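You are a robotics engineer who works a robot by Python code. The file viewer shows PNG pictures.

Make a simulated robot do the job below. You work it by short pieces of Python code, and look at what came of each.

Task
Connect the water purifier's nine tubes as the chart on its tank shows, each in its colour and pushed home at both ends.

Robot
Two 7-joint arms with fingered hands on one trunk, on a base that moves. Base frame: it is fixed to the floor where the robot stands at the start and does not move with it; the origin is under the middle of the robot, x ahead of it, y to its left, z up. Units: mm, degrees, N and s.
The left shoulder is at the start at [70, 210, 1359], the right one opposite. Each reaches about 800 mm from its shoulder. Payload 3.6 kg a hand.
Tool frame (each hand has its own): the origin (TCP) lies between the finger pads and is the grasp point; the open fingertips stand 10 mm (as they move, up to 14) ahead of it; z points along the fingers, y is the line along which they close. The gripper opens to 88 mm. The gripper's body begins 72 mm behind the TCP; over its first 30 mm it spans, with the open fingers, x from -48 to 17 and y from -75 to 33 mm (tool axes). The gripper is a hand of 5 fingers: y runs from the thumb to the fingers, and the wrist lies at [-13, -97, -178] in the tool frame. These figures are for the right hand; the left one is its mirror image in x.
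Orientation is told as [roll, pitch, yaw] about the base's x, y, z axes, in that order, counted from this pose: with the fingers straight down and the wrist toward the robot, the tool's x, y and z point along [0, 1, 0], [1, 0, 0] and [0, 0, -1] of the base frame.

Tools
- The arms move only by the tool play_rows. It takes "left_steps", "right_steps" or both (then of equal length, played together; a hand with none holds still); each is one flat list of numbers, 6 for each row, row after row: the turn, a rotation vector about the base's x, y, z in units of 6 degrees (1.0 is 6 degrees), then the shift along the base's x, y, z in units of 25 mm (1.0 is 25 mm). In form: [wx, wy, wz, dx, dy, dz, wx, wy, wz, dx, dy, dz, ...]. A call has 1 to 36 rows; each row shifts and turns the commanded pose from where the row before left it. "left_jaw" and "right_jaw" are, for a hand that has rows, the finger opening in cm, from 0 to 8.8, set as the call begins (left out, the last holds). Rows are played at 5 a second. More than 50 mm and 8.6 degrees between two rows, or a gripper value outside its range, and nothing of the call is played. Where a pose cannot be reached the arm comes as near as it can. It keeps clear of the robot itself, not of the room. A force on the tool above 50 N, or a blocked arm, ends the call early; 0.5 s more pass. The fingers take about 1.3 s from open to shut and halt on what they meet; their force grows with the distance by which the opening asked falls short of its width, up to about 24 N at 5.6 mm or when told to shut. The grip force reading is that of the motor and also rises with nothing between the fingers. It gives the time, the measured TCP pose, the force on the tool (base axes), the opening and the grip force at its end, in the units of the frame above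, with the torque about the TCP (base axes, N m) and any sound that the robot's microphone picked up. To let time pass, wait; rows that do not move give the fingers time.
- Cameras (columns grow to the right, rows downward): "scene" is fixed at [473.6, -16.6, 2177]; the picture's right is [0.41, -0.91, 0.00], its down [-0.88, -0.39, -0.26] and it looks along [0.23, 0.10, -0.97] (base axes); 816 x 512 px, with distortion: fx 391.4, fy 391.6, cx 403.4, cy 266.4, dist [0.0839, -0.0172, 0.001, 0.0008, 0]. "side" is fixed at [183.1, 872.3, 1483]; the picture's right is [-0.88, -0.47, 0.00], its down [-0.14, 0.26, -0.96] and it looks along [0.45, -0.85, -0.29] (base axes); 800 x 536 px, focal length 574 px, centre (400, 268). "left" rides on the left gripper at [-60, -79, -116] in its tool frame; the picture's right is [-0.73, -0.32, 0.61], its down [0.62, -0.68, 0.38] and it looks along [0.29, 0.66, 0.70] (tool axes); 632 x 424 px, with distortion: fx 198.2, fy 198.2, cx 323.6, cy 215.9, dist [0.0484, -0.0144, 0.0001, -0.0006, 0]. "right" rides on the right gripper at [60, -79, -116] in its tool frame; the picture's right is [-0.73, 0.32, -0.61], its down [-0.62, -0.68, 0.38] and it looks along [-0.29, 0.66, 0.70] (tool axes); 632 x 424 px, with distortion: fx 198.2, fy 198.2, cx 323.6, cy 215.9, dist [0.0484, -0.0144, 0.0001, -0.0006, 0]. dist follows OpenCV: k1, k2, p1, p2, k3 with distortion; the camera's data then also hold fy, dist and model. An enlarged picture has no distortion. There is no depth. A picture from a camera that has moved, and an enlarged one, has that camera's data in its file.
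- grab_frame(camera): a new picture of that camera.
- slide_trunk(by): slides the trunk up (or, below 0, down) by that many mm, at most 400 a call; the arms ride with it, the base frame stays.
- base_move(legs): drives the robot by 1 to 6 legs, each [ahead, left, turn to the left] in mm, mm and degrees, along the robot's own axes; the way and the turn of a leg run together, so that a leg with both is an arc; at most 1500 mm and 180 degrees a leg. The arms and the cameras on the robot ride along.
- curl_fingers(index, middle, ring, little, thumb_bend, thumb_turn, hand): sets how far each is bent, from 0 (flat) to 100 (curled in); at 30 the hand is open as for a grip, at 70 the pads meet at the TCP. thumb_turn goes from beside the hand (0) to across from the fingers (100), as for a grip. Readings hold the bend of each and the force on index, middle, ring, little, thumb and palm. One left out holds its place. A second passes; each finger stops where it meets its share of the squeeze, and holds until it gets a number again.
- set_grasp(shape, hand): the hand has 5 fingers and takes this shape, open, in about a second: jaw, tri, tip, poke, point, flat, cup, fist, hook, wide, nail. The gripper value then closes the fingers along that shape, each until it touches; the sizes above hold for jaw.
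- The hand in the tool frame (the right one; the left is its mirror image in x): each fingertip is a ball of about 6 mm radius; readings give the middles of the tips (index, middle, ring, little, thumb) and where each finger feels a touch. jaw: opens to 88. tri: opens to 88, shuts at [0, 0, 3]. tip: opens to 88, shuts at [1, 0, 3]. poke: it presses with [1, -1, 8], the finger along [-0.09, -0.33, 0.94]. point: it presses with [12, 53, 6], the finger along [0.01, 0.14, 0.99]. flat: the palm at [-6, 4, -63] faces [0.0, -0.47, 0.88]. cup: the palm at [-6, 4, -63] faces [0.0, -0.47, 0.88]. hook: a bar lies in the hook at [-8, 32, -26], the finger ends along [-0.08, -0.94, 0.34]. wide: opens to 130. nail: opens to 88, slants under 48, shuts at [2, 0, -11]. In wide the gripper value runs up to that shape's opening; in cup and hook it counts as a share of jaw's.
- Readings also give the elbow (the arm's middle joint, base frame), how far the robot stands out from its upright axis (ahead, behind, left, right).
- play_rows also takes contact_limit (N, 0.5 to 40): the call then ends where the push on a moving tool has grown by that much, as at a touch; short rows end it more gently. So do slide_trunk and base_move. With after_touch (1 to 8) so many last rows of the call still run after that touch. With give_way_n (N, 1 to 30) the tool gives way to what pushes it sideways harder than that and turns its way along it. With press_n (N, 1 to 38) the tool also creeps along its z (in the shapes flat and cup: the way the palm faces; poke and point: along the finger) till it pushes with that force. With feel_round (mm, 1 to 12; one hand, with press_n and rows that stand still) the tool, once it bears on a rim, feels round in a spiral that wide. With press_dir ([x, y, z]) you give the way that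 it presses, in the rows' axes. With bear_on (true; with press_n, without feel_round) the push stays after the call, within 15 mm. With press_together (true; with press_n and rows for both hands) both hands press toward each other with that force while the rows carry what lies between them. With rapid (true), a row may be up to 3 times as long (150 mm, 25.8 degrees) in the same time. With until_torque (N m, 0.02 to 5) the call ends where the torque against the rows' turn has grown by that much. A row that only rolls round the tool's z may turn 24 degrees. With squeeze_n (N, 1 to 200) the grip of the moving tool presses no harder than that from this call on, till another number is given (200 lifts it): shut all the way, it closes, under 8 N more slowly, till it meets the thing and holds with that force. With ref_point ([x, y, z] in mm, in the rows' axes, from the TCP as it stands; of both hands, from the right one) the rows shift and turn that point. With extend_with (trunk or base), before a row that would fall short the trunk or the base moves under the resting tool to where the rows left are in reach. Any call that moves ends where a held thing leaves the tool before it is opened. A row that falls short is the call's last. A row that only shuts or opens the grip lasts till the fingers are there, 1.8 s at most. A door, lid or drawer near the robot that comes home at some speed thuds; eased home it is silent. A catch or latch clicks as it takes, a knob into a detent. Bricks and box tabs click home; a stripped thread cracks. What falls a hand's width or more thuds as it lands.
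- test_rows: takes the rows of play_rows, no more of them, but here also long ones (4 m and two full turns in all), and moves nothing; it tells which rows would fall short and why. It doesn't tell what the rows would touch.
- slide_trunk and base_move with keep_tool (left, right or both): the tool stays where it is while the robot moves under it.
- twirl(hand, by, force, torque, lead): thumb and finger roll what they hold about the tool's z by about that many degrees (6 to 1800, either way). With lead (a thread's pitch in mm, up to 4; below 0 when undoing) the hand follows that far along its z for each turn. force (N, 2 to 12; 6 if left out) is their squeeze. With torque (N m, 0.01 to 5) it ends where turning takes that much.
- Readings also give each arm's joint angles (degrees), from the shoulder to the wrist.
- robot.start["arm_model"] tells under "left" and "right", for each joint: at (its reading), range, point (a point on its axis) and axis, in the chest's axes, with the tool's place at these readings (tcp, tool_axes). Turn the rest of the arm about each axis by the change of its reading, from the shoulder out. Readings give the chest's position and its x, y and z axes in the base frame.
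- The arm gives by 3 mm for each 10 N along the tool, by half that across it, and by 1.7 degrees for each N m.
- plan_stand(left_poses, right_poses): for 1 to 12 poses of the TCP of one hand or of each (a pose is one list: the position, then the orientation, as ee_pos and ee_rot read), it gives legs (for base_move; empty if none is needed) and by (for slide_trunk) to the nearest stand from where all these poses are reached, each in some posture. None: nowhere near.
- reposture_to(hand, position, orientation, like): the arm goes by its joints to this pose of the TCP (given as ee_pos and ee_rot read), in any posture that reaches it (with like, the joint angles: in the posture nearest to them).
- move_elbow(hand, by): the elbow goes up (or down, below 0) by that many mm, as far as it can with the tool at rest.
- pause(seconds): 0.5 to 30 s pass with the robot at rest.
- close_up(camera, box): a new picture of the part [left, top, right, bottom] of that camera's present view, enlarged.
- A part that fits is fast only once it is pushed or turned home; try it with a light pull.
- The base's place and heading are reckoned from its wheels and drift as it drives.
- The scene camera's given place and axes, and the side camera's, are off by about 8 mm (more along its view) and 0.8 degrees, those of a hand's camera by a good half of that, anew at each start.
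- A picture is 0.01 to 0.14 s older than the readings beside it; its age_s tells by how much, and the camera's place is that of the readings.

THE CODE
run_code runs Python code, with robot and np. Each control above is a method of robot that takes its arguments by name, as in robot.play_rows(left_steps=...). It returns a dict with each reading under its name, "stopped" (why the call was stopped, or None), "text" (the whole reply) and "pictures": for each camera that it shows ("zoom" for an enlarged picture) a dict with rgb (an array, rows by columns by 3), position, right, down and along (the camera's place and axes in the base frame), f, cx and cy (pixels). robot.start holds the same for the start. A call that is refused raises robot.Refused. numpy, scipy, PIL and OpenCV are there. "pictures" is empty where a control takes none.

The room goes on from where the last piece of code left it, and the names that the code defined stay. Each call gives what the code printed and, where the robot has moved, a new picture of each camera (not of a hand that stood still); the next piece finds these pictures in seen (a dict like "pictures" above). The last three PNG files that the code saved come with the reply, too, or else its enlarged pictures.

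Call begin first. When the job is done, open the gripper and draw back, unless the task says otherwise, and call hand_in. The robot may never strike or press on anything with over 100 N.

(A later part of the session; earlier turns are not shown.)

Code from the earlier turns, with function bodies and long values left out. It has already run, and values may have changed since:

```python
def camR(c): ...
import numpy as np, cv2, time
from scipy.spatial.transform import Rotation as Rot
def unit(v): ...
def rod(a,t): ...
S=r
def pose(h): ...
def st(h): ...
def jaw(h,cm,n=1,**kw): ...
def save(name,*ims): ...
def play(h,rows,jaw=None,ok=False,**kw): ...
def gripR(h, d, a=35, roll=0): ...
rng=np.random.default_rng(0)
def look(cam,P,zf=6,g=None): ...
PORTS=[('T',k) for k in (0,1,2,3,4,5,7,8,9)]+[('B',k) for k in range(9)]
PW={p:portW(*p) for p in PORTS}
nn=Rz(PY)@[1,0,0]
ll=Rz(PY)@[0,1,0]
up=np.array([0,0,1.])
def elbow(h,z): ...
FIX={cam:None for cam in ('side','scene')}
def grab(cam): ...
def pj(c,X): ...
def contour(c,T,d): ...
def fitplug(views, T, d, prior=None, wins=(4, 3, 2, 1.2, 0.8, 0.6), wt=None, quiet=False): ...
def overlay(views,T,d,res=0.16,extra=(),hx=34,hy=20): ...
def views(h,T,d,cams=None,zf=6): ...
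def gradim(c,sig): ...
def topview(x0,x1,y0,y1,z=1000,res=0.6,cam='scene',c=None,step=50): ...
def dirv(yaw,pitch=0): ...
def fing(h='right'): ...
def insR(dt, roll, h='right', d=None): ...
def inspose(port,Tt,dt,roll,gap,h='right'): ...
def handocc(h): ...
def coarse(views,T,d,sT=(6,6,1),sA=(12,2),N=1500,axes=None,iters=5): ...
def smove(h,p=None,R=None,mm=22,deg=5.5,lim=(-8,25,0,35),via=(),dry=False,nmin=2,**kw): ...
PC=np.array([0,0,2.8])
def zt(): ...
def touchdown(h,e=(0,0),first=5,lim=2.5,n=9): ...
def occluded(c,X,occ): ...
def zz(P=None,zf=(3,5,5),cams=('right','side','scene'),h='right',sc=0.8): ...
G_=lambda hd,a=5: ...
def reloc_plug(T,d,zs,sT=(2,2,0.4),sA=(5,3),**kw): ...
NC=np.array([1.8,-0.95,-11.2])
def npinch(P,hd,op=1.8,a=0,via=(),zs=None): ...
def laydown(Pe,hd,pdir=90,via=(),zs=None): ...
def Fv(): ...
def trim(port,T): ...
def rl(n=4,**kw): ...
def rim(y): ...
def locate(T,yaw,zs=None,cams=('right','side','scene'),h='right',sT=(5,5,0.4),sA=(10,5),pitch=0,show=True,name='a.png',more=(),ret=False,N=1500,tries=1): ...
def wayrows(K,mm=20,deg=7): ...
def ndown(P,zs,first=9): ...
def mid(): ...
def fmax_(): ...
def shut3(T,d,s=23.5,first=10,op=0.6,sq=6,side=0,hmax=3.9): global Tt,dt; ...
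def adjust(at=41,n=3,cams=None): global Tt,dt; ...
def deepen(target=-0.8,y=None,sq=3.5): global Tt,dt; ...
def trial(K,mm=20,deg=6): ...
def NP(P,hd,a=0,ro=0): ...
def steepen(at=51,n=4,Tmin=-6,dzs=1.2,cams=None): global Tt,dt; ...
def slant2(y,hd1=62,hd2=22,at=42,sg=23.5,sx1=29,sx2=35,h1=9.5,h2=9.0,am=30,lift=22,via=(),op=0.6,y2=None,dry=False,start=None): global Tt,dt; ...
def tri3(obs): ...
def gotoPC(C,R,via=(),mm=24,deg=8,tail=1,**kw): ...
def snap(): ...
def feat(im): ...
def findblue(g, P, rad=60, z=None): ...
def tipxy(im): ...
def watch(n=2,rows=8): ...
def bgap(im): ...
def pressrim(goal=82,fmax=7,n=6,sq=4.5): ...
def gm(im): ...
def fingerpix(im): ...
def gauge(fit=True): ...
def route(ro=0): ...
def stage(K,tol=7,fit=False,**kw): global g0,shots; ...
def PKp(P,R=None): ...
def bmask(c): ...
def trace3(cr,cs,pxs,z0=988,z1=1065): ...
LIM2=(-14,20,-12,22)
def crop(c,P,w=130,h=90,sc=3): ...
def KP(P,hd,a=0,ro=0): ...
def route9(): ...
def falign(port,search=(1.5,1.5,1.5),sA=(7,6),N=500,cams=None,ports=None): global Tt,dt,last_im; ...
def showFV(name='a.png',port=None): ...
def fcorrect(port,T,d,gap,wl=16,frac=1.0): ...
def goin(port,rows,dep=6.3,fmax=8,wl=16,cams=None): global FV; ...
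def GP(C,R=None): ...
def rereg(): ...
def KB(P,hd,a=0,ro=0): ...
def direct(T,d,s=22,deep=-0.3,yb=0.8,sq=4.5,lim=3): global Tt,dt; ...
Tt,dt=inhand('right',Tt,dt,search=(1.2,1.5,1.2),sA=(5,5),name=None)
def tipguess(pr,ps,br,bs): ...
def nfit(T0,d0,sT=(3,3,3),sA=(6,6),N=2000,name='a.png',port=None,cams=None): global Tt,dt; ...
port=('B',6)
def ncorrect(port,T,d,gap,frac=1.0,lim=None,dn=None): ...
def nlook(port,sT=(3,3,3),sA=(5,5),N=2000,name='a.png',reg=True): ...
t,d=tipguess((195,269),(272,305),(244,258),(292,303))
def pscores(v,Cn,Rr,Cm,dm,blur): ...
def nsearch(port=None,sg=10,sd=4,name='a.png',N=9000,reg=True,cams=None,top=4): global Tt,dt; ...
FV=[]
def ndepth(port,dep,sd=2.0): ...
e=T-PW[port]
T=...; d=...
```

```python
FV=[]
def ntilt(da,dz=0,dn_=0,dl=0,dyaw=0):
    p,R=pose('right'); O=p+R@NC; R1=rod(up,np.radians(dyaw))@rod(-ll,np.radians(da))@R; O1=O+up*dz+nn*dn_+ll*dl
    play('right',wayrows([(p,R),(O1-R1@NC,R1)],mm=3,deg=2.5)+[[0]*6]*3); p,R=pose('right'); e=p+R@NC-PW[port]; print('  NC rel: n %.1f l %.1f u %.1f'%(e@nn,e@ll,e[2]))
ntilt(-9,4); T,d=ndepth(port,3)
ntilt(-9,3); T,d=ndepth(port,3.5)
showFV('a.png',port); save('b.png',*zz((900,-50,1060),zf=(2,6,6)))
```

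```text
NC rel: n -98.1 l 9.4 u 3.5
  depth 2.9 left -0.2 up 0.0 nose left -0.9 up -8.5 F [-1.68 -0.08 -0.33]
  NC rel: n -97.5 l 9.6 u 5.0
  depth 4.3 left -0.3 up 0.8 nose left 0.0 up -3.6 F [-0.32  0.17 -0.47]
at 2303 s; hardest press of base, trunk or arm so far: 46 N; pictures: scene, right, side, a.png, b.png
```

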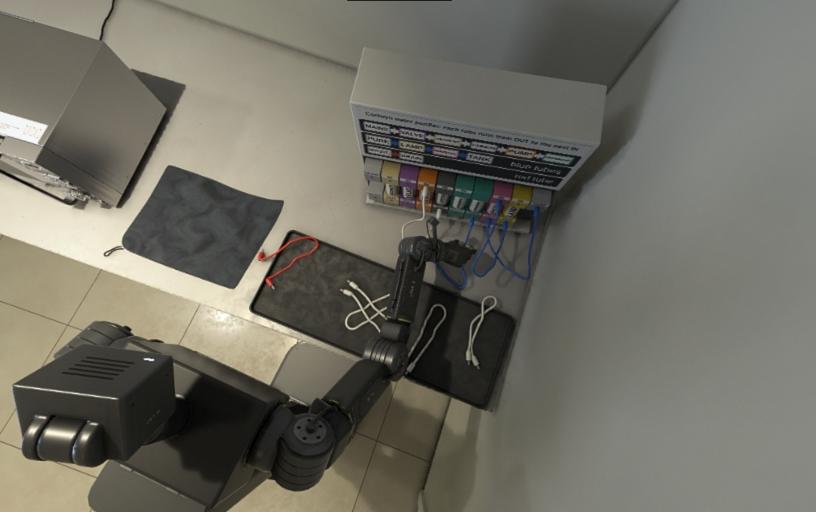

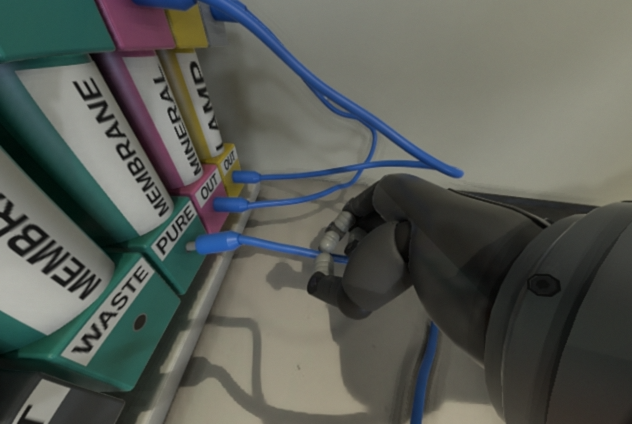

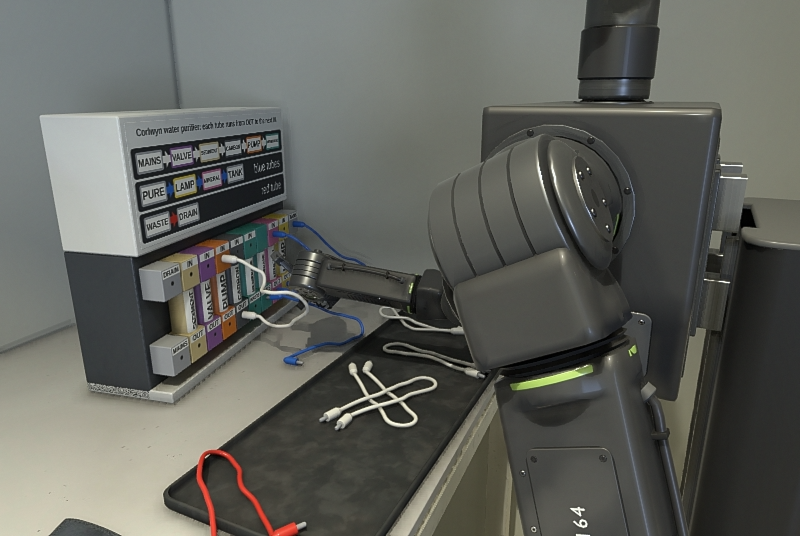

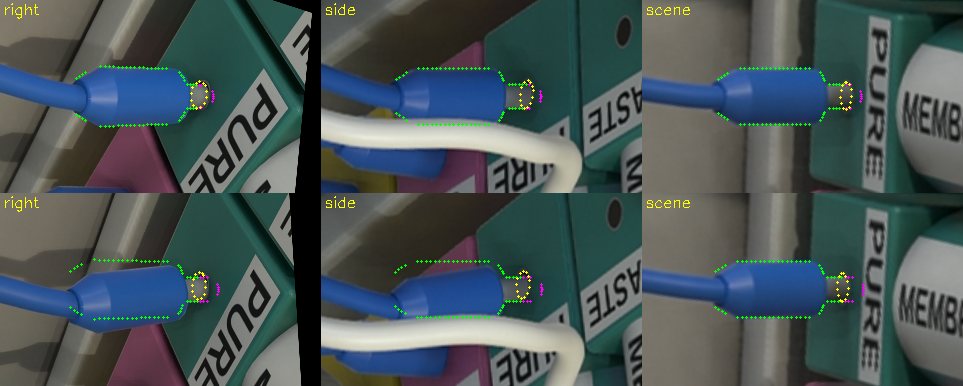

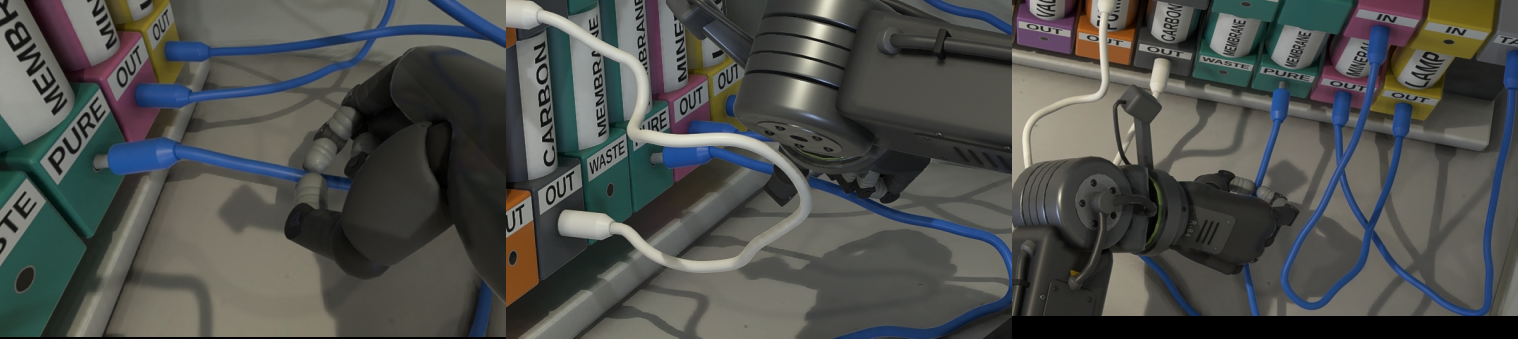

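```python
FV=[]
def ndepth(port,dep,sd=2.0,sa=9):
    T=PW[port]+nn*dep; d=nn; v=views('right',T,d); N=5000
    e1,e2=ll,up; x=rng.standard_normal((N,2))*np.radians(sa); Rr=Rot.from_rotvec(x[:,:1]*e1+x[:,1:2]*e2).as_matrix(); dd=Rr@nn
    Tn=PW[port]+dd*(dep+rng.standard_normal((N,1))*sd)+rng.standard_normal((N,3))*0.5; sc_=pscores(v,Tn-dd*22,Rr,T-d*22,d,0.6); i=sc_.argmax()
    T,d=coarse(v,Tn[i],dd[i],(1,1,1),(2,2),N=600,iters=4); T,d=fitplug(v,T,d,None,wins=(1.2,0.8,0.6),quiet=True); e=T-PW[port]
    print('  depth %.1f left %.1f up %.1f nose left %.1f up %.1f'%(e@nn,e@ll,e[2],np.degrees(np.arcsin(d@ll)),np.degrees(np.arcsin(d[2]))),'F',Fv()); FV.append((v,T,d)); return T,d
T,d=ndepth(port,3)
ntilt(0,-2,-2.0); T,d=ndepth(port,3)
showFV('a.png',port); save('b.png',*zz((900,-50,1060),zf=(2,6,6)))
```

```text
depth 2.5 left -0.4 up 0.1 nose left -0.6 up -13.4 F [-0.32  0.17 -0.47]
  NC rel: n -99.1 l 9.1 u 3.4
  depth 2.4 left -0.2 up -0.0 nose left -2.1 up -2.4 F [-0.32  0.39  0.18]
at 2304 s; hardest press of base, trunk or arm so far: 46 N; pictures: scene, side, a.png, b.png
```

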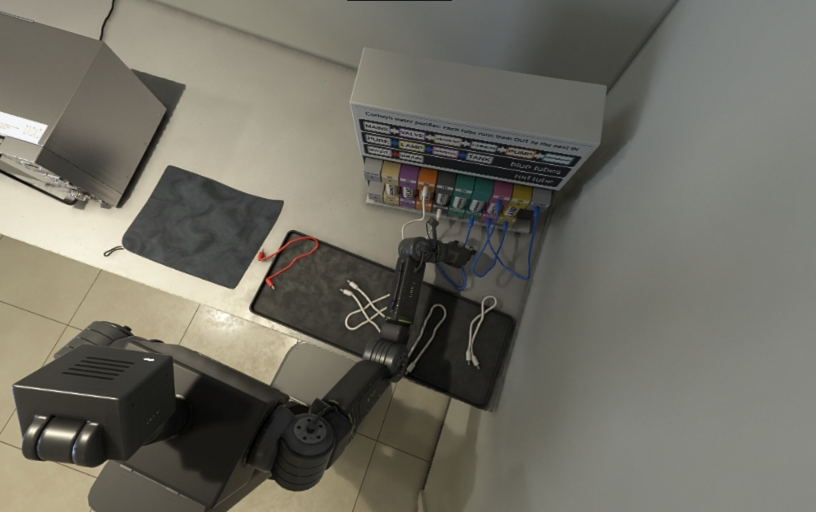

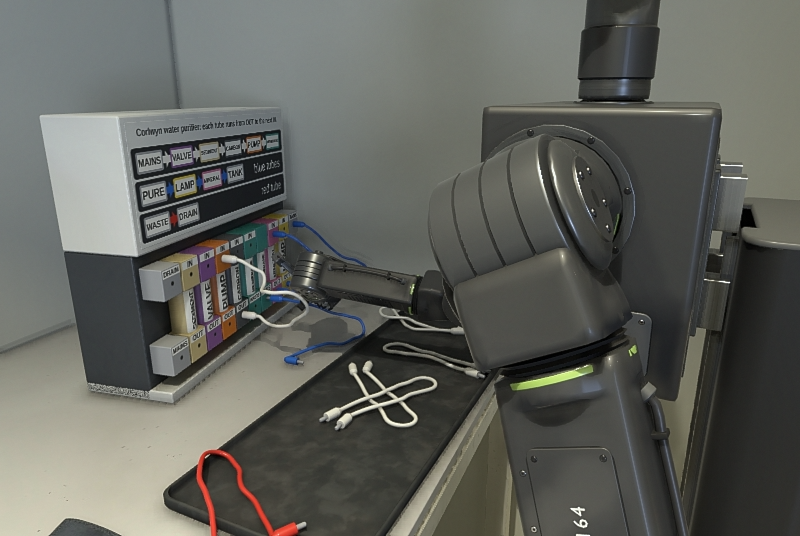

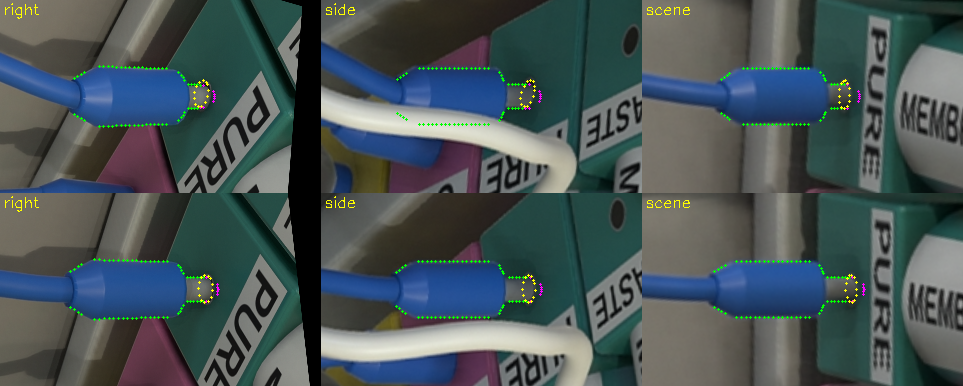

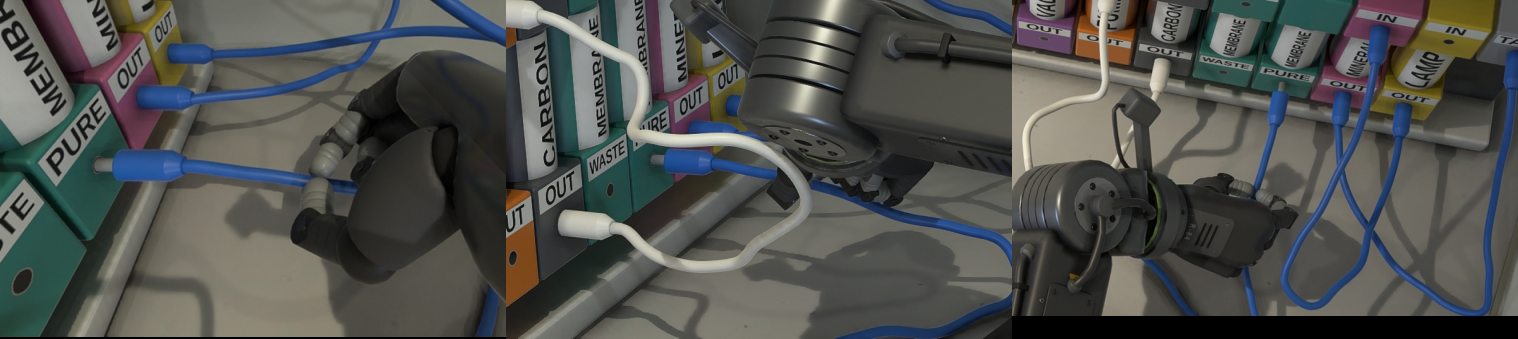

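```python
FV=[]
ntilt(-4,3,0.5); T,d=ndepth(port,2.5,1,5)
for k in range(4):
    ntilt(0,0,1.3); T,d=ndepth(port,(T-PW[port])@nn+0.5,1,6)
    if np.degrees(np.arccos(d@nn))>7: break
showFV('a.png',port); save('b.png',*zz((900,-50,1060),zf=(2,6,6)))
```

```text
NC rel: n -99.0 l 10.2 u 6.9
  depth 2.2 left -0.2 up 0.2 nose left -2.4 up 5.4 F [-0.21  0.24  0.02]
  NC rel: n -98.2 l 9.5 u 7.1
  depth 2.3 left -0.2 up -0.0 nose left -0.9 up 10.1 F [-0.21  0.19 -0.21]
at 2306 s; hardest press of base, trunk or arm so far: 46 N; pictures: scene, right, side, a.png, b.png
```

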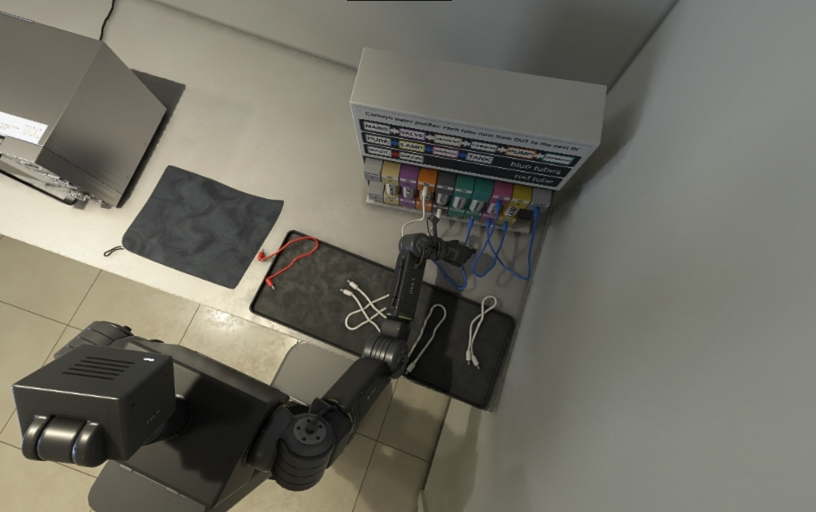

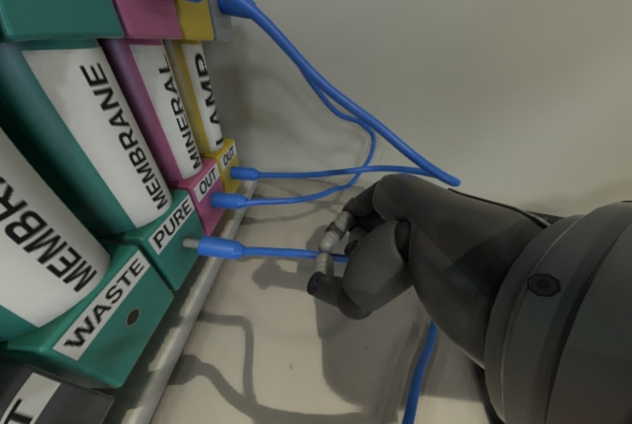

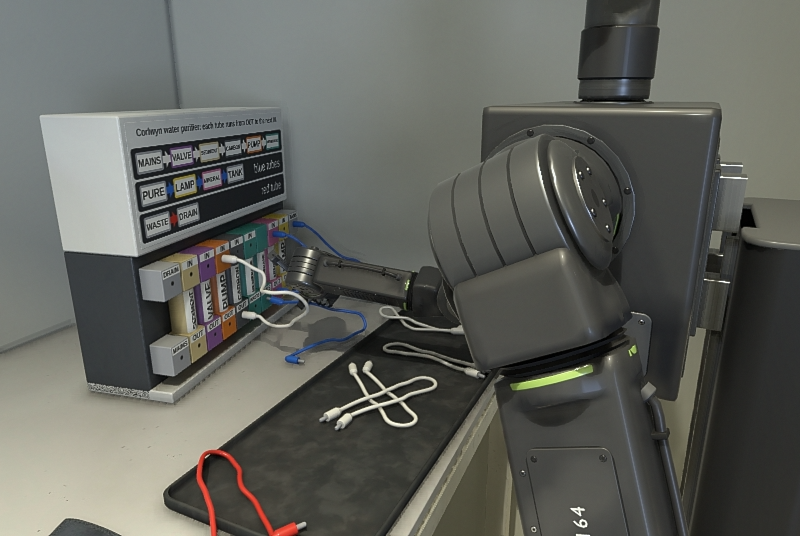

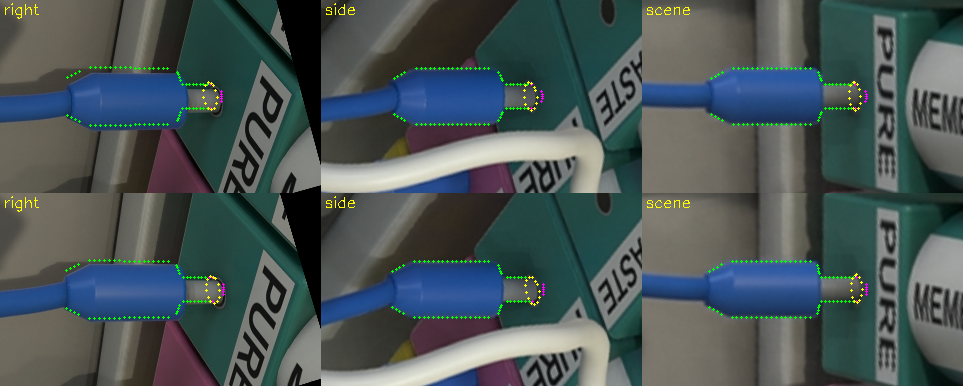

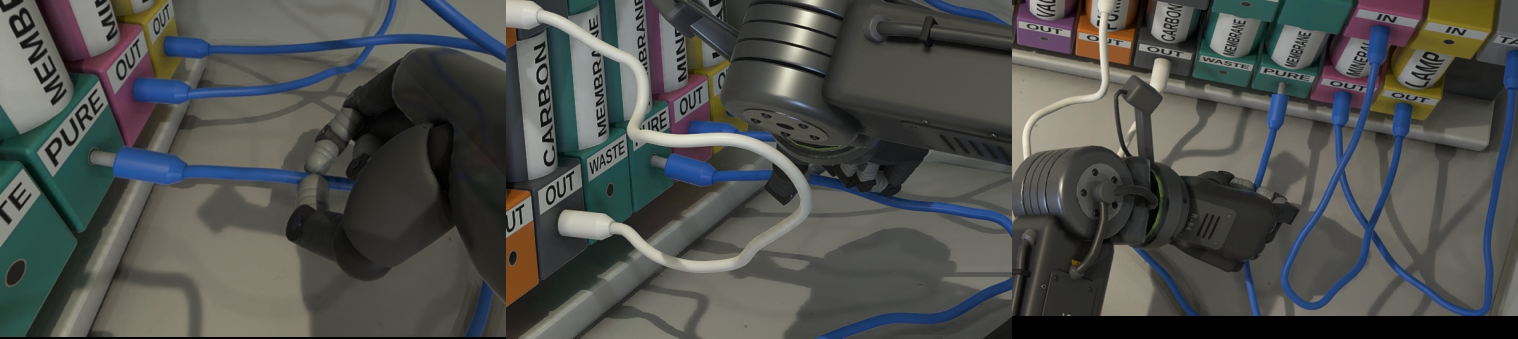

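```python
import linecache,re
keys=sorted([k for k in linecache.cache if re.fullmatch(r'code\d+',k)],key=lambda k:int(k[4:])); print(len(keys))
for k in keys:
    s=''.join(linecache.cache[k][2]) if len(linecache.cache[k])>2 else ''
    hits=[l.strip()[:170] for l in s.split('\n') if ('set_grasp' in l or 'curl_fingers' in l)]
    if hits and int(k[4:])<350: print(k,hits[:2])
```

```text
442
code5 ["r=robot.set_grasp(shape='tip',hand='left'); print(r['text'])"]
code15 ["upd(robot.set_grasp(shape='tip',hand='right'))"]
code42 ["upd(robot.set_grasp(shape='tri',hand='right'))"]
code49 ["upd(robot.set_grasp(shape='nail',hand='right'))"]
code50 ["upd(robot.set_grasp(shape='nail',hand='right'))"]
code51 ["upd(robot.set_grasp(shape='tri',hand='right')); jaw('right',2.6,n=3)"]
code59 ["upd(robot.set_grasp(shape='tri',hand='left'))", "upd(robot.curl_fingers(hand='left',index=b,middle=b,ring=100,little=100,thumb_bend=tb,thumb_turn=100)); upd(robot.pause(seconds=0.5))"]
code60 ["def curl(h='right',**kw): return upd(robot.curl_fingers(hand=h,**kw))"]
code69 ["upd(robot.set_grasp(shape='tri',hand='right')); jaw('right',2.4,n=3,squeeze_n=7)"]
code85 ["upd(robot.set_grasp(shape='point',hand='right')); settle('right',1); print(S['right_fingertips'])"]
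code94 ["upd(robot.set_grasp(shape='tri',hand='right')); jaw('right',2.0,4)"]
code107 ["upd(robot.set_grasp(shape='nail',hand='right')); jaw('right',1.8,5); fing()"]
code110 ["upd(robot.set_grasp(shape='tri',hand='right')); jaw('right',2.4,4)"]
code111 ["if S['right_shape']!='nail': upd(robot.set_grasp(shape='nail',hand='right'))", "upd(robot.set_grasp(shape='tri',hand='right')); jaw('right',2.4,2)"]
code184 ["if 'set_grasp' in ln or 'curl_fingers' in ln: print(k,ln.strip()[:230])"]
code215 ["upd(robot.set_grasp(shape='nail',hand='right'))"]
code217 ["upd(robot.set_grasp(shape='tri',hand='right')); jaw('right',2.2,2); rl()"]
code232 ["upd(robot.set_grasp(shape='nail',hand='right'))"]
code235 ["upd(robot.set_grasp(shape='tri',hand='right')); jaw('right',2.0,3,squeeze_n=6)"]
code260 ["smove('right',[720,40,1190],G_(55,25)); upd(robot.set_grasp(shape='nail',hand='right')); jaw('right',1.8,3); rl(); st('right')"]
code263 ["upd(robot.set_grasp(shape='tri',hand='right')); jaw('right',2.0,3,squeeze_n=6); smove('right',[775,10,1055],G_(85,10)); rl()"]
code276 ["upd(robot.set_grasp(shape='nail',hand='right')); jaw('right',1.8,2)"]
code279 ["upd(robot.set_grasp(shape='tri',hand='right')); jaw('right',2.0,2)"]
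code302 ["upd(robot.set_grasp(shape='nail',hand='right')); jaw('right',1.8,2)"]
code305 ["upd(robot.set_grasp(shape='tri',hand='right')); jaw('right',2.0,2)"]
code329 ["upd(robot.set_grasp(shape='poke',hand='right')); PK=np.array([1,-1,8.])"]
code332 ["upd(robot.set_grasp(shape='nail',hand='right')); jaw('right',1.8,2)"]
at 2306 s; hardest press of base, trunk or arm so far: 46 N; pictures: none, as the robot has not moved
```

```python
p,R=pose('right'); O=p+R@NC; print(O)
smove('right',*NP((806,-42,997),14,14),via=[(p-nn*14,R),NP((835,-48,1045),6,32),NP((818,-42,1015),12,20)],mm=10,deg=4,lim=LIM2,contact_limit=3,ok=True)
jaw('right',1.6,2); jaw('right',3.0,3)
smove('right',*NP((830,-30,1065),25,18),via=[NP((806,-42,1030),14,14)],mm=12,lim=LIM2,contact_limit=3,ok=True); st('right'); rl(srch=9)
g=grab('right'); save('a.png',topview(700,960,-160,120,z=996,res=0.42,cam='right',c=g),topview(700,960,-160,120,z=996,res=0.42)); save('b.png',look('side',(820,-30,1000),5))
```

```text
[ 868.69  -50.99 1065.33]
  >> stopped in row 14 (right hand): the force on the tool changed by as much as was asked; the commanded pose now lies on the row's line, as far along as the tool got
right t 2317.1 p [830.6, -31.3, 1051.9] rot [18.3, 0.3, -65.3] F [0.1, 0.7, -1.0] M [-0.01, -0.02, 0.0] open 30.1 grip 0.1 
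   q [28.6, 5.2, 3.1, 81.6, -20.9, -77.6, 65.0] elbow [450.0, 51.6, 1145.0]
reloc [('B5', 0.94), ('B6', 0.95)] change [ 0.37 -0.06  1.34 -0.  ] rms 0.01
at 2317 s; hardest press of base, trunk or arm so far: 46 N; pictures: scene, right, side, a.png, b.png
```

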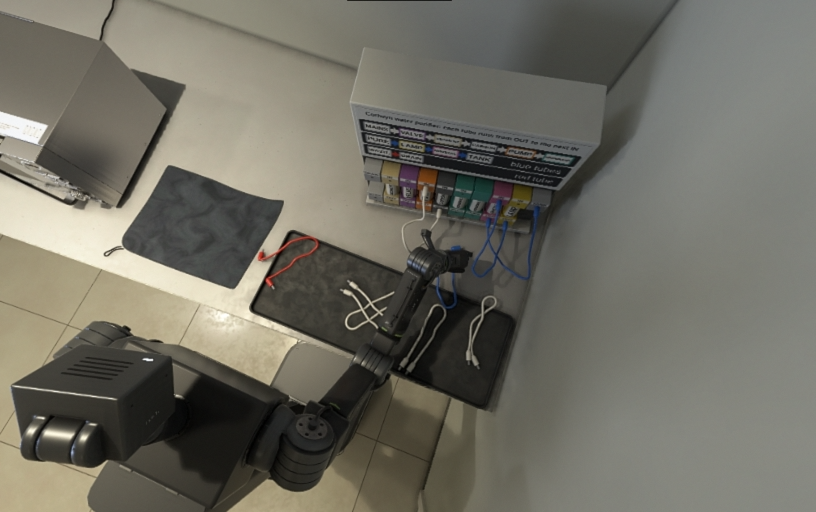

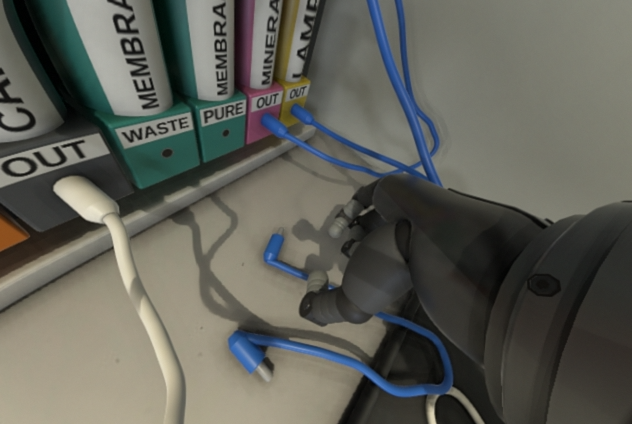

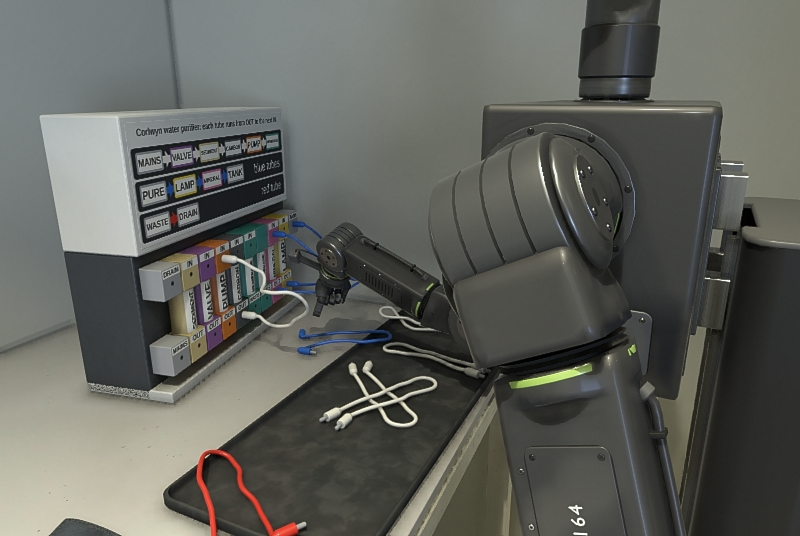

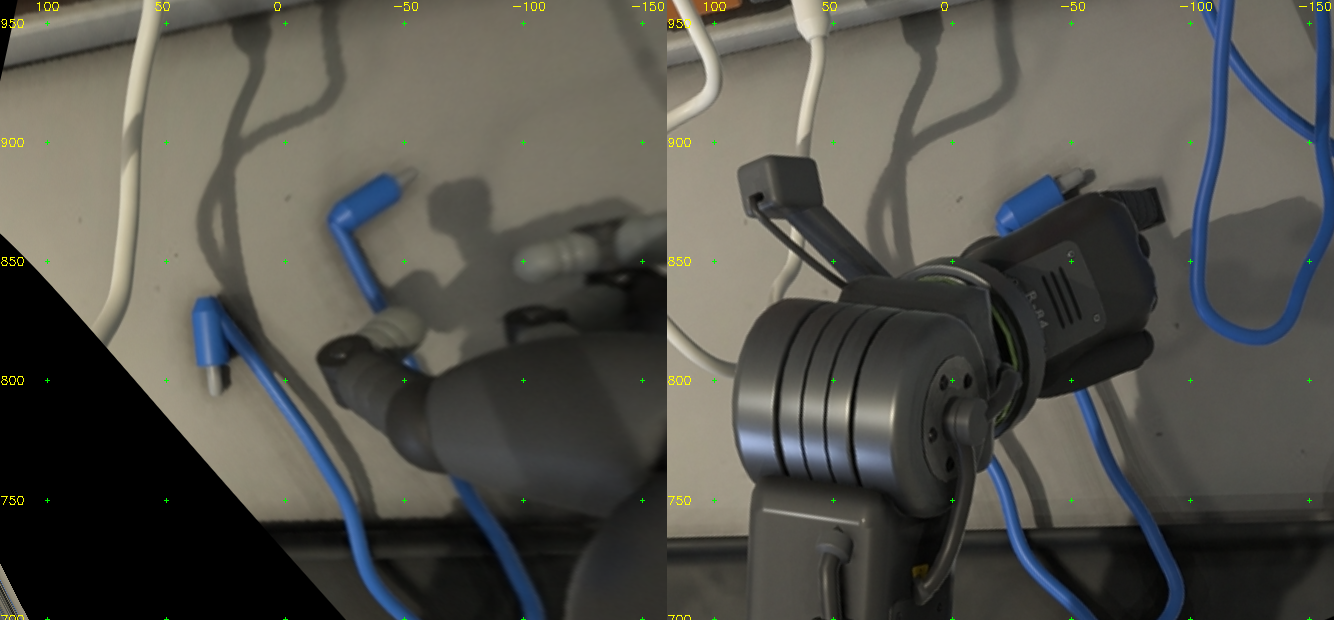

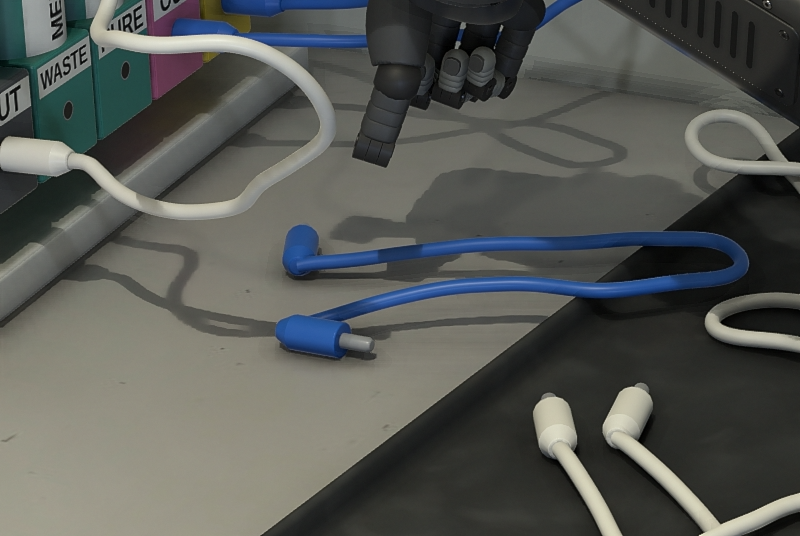

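```python
import inspect
st('right')
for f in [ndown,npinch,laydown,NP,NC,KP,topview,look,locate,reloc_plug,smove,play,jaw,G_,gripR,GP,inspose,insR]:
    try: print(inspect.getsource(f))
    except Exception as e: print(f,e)
```

```text
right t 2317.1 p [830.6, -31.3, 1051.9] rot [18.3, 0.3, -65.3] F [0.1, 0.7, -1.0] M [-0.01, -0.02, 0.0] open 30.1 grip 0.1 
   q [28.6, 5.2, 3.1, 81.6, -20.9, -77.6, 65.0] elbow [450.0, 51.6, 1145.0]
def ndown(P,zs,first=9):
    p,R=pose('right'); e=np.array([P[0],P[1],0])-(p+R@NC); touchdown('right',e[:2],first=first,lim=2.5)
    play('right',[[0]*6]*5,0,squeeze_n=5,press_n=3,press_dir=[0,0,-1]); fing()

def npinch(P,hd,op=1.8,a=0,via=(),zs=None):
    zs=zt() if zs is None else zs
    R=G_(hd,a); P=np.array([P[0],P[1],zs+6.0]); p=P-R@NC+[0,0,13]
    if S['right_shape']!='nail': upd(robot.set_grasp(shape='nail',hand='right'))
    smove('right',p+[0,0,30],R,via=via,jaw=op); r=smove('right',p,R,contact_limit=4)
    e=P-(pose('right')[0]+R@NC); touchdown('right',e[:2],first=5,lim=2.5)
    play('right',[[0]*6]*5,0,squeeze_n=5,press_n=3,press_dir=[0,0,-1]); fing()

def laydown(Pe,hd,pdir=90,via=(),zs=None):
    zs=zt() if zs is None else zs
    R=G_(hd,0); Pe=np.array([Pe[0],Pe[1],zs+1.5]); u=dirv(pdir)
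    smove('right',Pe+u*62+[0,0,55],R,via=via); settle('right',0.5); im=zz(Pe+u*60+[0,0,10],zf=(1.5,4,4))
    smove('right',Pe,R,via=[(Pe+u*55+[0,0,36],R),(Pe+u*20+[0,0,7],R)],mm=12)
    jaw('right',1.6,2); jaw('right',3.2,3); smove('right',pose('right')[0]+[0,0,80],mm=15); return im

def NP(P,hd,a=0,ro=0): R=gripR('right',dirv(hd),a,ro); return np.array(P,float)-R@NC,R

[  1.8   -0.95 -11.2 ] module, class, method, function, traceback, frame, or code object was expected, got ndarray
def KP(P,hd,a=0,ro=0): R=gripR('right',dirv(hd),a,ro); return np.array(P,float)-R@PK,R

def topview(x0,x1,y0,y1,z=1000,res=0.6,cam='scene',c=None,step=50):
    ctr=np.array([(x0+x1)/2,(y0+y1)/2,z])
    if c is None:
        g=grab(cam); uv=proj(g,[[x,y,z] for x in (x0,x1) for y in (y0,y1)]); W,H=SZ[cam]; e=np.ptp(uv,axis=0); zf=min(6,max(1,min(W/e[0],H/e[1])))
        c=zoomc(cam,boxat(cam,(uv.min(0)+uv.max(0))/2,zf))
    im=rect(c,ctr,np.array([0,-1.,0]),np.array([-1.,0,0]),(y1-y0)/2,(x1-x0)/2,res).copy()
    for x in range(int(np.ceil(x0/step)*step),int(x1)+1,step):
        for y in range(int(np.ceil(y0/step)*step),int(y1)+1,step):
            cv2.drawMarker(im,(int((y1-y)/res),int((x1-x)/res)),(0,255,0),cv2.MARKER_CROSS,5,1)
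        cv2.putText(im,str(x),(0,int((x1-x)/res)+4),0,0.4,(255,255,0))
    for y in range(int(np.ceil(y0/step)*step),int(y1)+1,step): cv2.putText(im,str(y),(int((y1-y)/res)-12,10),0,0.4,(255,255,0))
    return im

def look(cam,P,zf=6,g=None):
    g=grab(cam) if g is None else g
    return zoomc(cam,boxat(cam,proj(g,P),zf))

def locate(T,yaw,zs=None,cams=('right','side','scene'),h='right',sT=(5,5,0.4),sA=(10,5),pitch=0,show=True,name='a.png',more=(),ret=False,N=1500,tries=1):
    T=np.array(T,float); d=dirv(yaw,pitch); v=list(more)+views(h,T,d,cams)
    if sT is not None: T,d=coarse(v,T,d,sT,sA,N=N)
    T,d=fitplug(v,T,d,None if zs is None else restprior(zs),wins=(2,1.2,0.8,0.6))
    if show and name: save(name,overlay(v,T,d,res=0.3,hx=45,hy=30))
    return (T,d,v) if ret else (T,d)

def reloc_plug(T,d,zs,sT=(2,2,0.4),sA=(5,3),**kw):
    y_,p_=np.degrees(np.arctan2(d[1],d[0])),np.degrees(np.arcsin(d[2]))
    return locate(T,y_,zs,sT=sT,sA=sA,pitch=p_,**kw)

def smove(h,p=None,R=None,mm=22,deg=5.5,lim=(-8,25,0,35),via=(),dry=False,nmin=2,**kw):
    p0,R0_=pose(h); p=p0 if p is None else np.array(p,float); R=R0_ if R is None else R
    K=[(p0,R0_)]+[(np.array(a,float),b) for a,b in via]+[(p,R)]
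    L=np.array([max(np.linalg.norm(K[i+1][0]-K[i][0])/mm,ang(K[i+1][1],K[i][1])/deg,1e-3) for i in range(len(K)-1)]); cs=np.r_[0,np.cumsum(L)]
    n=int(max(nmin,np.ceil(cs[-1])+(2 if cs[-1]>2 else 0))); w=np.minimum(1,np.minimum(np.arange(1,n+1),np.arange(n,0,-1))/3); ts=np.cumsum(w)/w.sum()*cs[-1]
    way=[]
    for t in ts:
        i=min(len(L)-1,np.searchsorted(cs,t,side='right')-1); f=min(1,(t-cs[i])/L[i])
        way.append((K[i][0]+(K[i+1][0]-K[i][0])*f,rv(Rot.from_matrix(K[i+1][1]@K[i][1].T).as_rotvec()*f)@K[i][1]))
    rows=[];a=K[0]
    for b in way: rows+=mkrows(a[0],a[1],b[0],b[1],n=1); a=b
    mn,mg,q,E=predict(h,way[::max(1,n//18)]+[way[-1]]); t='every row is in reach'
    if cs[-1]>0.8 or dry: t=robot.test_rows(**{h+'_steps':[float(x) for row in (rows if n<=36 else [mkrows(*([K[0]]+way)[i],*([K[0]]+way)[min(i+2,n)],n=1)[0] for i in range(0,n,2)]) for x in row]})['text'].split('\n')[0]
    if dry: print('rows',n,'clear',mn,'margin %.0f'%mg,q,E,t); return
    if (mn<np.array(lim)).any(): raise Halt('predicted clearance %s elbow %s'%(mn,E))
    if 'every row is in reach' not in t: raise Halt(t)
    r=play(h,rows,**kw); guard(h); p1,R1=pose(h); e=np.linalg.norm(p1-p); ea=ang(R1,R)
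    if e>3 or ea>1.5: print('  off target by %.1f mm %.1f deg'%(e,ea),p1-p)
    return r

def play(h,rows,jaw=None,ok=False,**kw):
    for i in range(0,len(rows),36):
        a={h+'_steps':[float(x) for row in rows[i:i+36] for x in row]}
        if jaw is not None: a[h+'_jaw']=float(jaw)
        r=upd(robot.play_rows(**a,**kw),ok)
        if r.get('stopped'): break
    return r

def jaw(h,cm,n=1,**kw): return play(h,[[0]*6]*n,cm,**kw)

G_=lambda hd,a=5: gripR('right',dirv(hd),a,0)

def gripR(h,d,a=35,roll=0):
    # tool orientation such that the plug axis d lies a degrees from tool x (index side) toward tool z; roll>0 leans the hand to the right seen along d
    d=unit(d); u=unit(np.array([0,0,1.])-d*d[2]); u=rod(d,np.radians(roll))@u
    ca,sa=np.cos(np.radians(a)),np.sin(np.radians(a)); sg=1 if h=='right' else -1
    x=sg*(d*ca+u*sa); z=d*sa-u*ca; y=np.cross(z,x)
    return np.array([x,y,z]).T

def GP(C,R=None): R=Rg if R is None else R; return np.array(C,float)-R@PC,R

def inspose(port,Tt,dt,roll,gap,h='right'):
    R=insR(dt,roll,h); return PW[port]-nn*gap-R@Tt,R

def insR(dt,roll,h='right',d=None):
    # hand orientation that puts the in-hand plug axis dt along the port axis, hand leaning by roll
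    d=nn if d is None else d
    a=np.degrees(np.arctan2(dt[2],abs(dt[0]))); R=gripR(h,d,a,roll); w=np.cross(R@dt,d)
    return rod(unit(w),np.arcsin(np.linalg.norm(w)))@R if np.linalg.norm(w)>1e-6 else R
at 2317 s; hardest press of base, trunk or arm so far: 46 N; pictures: none, as the robot has not moved
```

```python
save('a.png',topview(640,1000,-230,130,z=996,res=0.5))
```

```text
at 2317 s; hardest press of base, trunk or arm so far: 46 N; pictures: a.png
```

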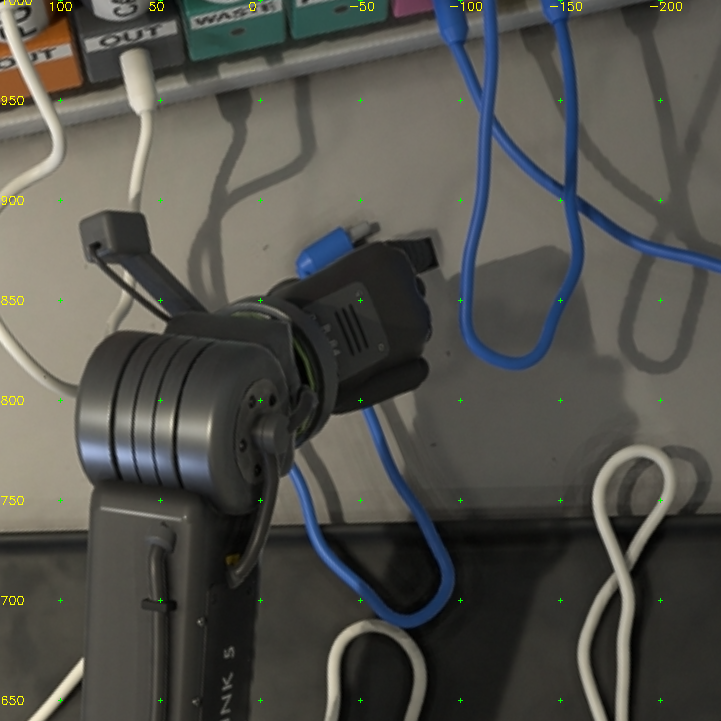

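```python
save('a.png',grab('scene')['rgb']); save('b.png',grab('side')['rgb']); save('c.png',grab('right')['rgb'])
for k in PORTS: print(k,PW[k].round(1))
print(nn,ll)
```

```text
('T', 0) [ 903.9  253.6 1189.6]
('T', 1) [ 914.5  204.7 1189.6]
('T', 2) [ 925.   155.9 1189.6]
('T', 3) [ 935.5  107.  1189.6]
('T', 4) [ 946.    58.1 1189.6]
('T', 5) [ 956.6    9.2 1189.6]
('T', 7) [ 977.6  -88.5 1189.6]
('T', 8) [ 988.1 -137.4 1189.6]
('T', 9) [ 998.7 -186.3 1189.6]
('B', 0) [ 903.9  253.6 1059.6]
('B', 1) [ 914.5  204.7 1059.6]
('B', 2) [ 925.   155.9 1059.6]
('B', 3) [ 935.5  107.  1059.6]
('B', 4) [ 946.    58.1 1059.6]
('B', 5) [ 956.6    9.2 1059.6]
('B', 6) [ 967.1  -39.7 1059.6]
('B', 7) [ 977.6  -88.5 1059.6]
('B', 8) [ 988.1 -137.4 1059.6]
[0.98 0.21 0.  ] [-0.21  0.98  0.  ]
at 2317 s; hardest press of base, trunk or arm so far: 46 N; pictures: a.png, b.png, c.png
```

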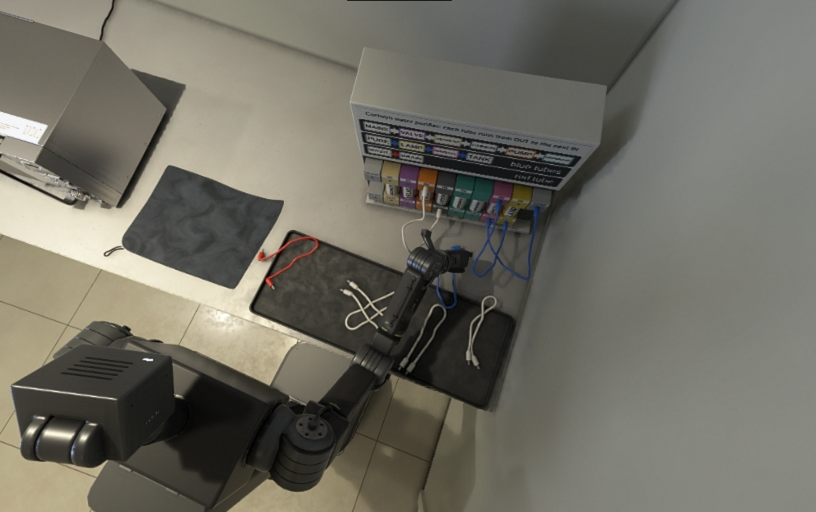

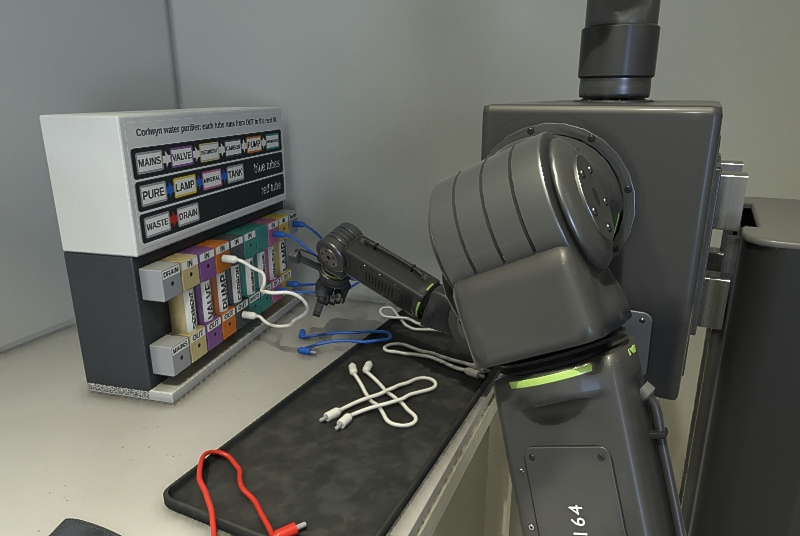

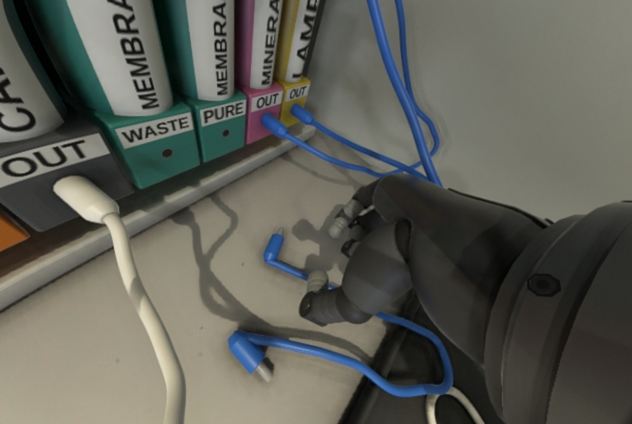

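```python
print(S['right_fingertips'],NC,PC)
save('a.png',topview(700,940,-130,90,z=993,res=0.35,cam='right'))
```

```text
[[0.5, 20.8, -9.9], [-6.6, -2.7, -40.1], [-20.6, -6.1, -47.0], [-29.7, -6.7, -51.3], [1.7, -21.7, -10.5]] [  1.8   -0.95 -11.2 ] [0.  0.  2.8]
at 2317 s; hardest press of base, trunk or arm so far: 46 N; pictures: a.png
```

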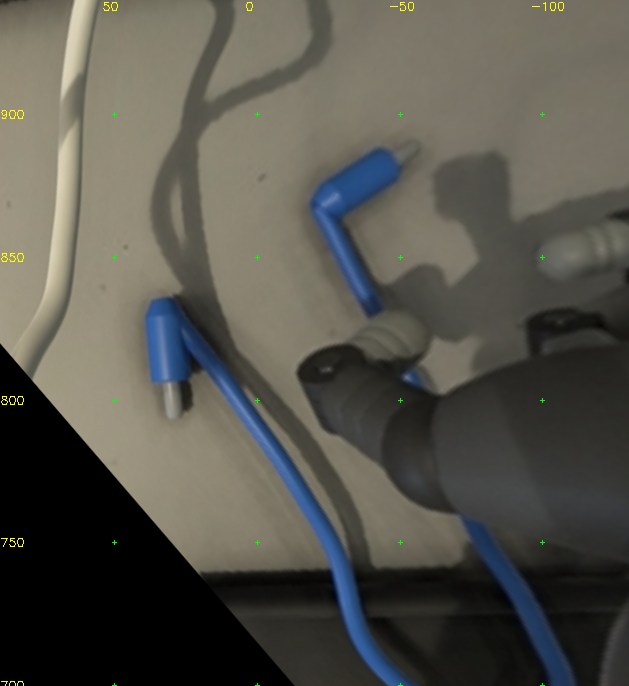

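```python
P=np.array([843,-33,zt()+6.]); R=G_(25,12)
smove('right',P-R@NC+[0,0,16],R,jaw=1.8,contact_limit=4); 
e=P-(pose('right')[0]+R@NC); touchdown('right',e[:2],first=7,lim=2.5)
print(pose('right')[0]+pose('right')[1]@NC)
play('right',[[0]*6]*5,0,squeeze_n=5,press_n=3,press_dir=[0,0,-1]); fing()
p,R=pose('right'); 
play('right',[[0,0,0,0,0,2.5/25]]+[[0,0,0,*(-dirv(35)*9/25)]]*6+[[0]*6]*2,contact_limit=6,ok=True); fing(); st('right')
save('a.png',topview(700,940,-130,90,z=995,res=0.35,cam='right'),topview(660,940,-130,90,z=995,res=0.42,cam='side'))
```

```text
>> stopped in row 10 (right hand): the force on the tool changed by as much as was asked; the commanded pose now lies on the row's line, as far along as the tool got
[844.28 -31.89 997.92]
  tips [[3.3, 4.0, -9.2], [-6.7, -1.7, -48.2], [1.3, -10.0, -12.0]] touch [[-1.2, -6.1, -4.9]] f [0.0, 0.1, 0.1, 0.0, 2.2, 0.1] open 1.5 grip 5.1 t 2325.1
  tips [[3.9, 3.7, -10.4], [-7.1, -2.7, -45.3], [2.4, -10.3, -11.6]] touch [] f [0.0, 0.0, 0.0, 0.0, 0.0, 0.0] open 1.0 grip 3.4 t 2328.0
right t 2328.0 p [799.4, -65.4, 987.0] rot [11.8, -0.4, -64.9] F [0.2, 0.2, 0.2] M [-0.04, 0.0, -0.01] open 1.0 grip 3.4 
   q [23.8, 7.7, 4.1, 76.7, -21.4, -72.6, 64.1] elbow [422.0, 39.2, 1129.5]
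at 2328 s; hardest press of base, trunk or arm so far: 46 N; pictures: scene, right, side, a.png
```

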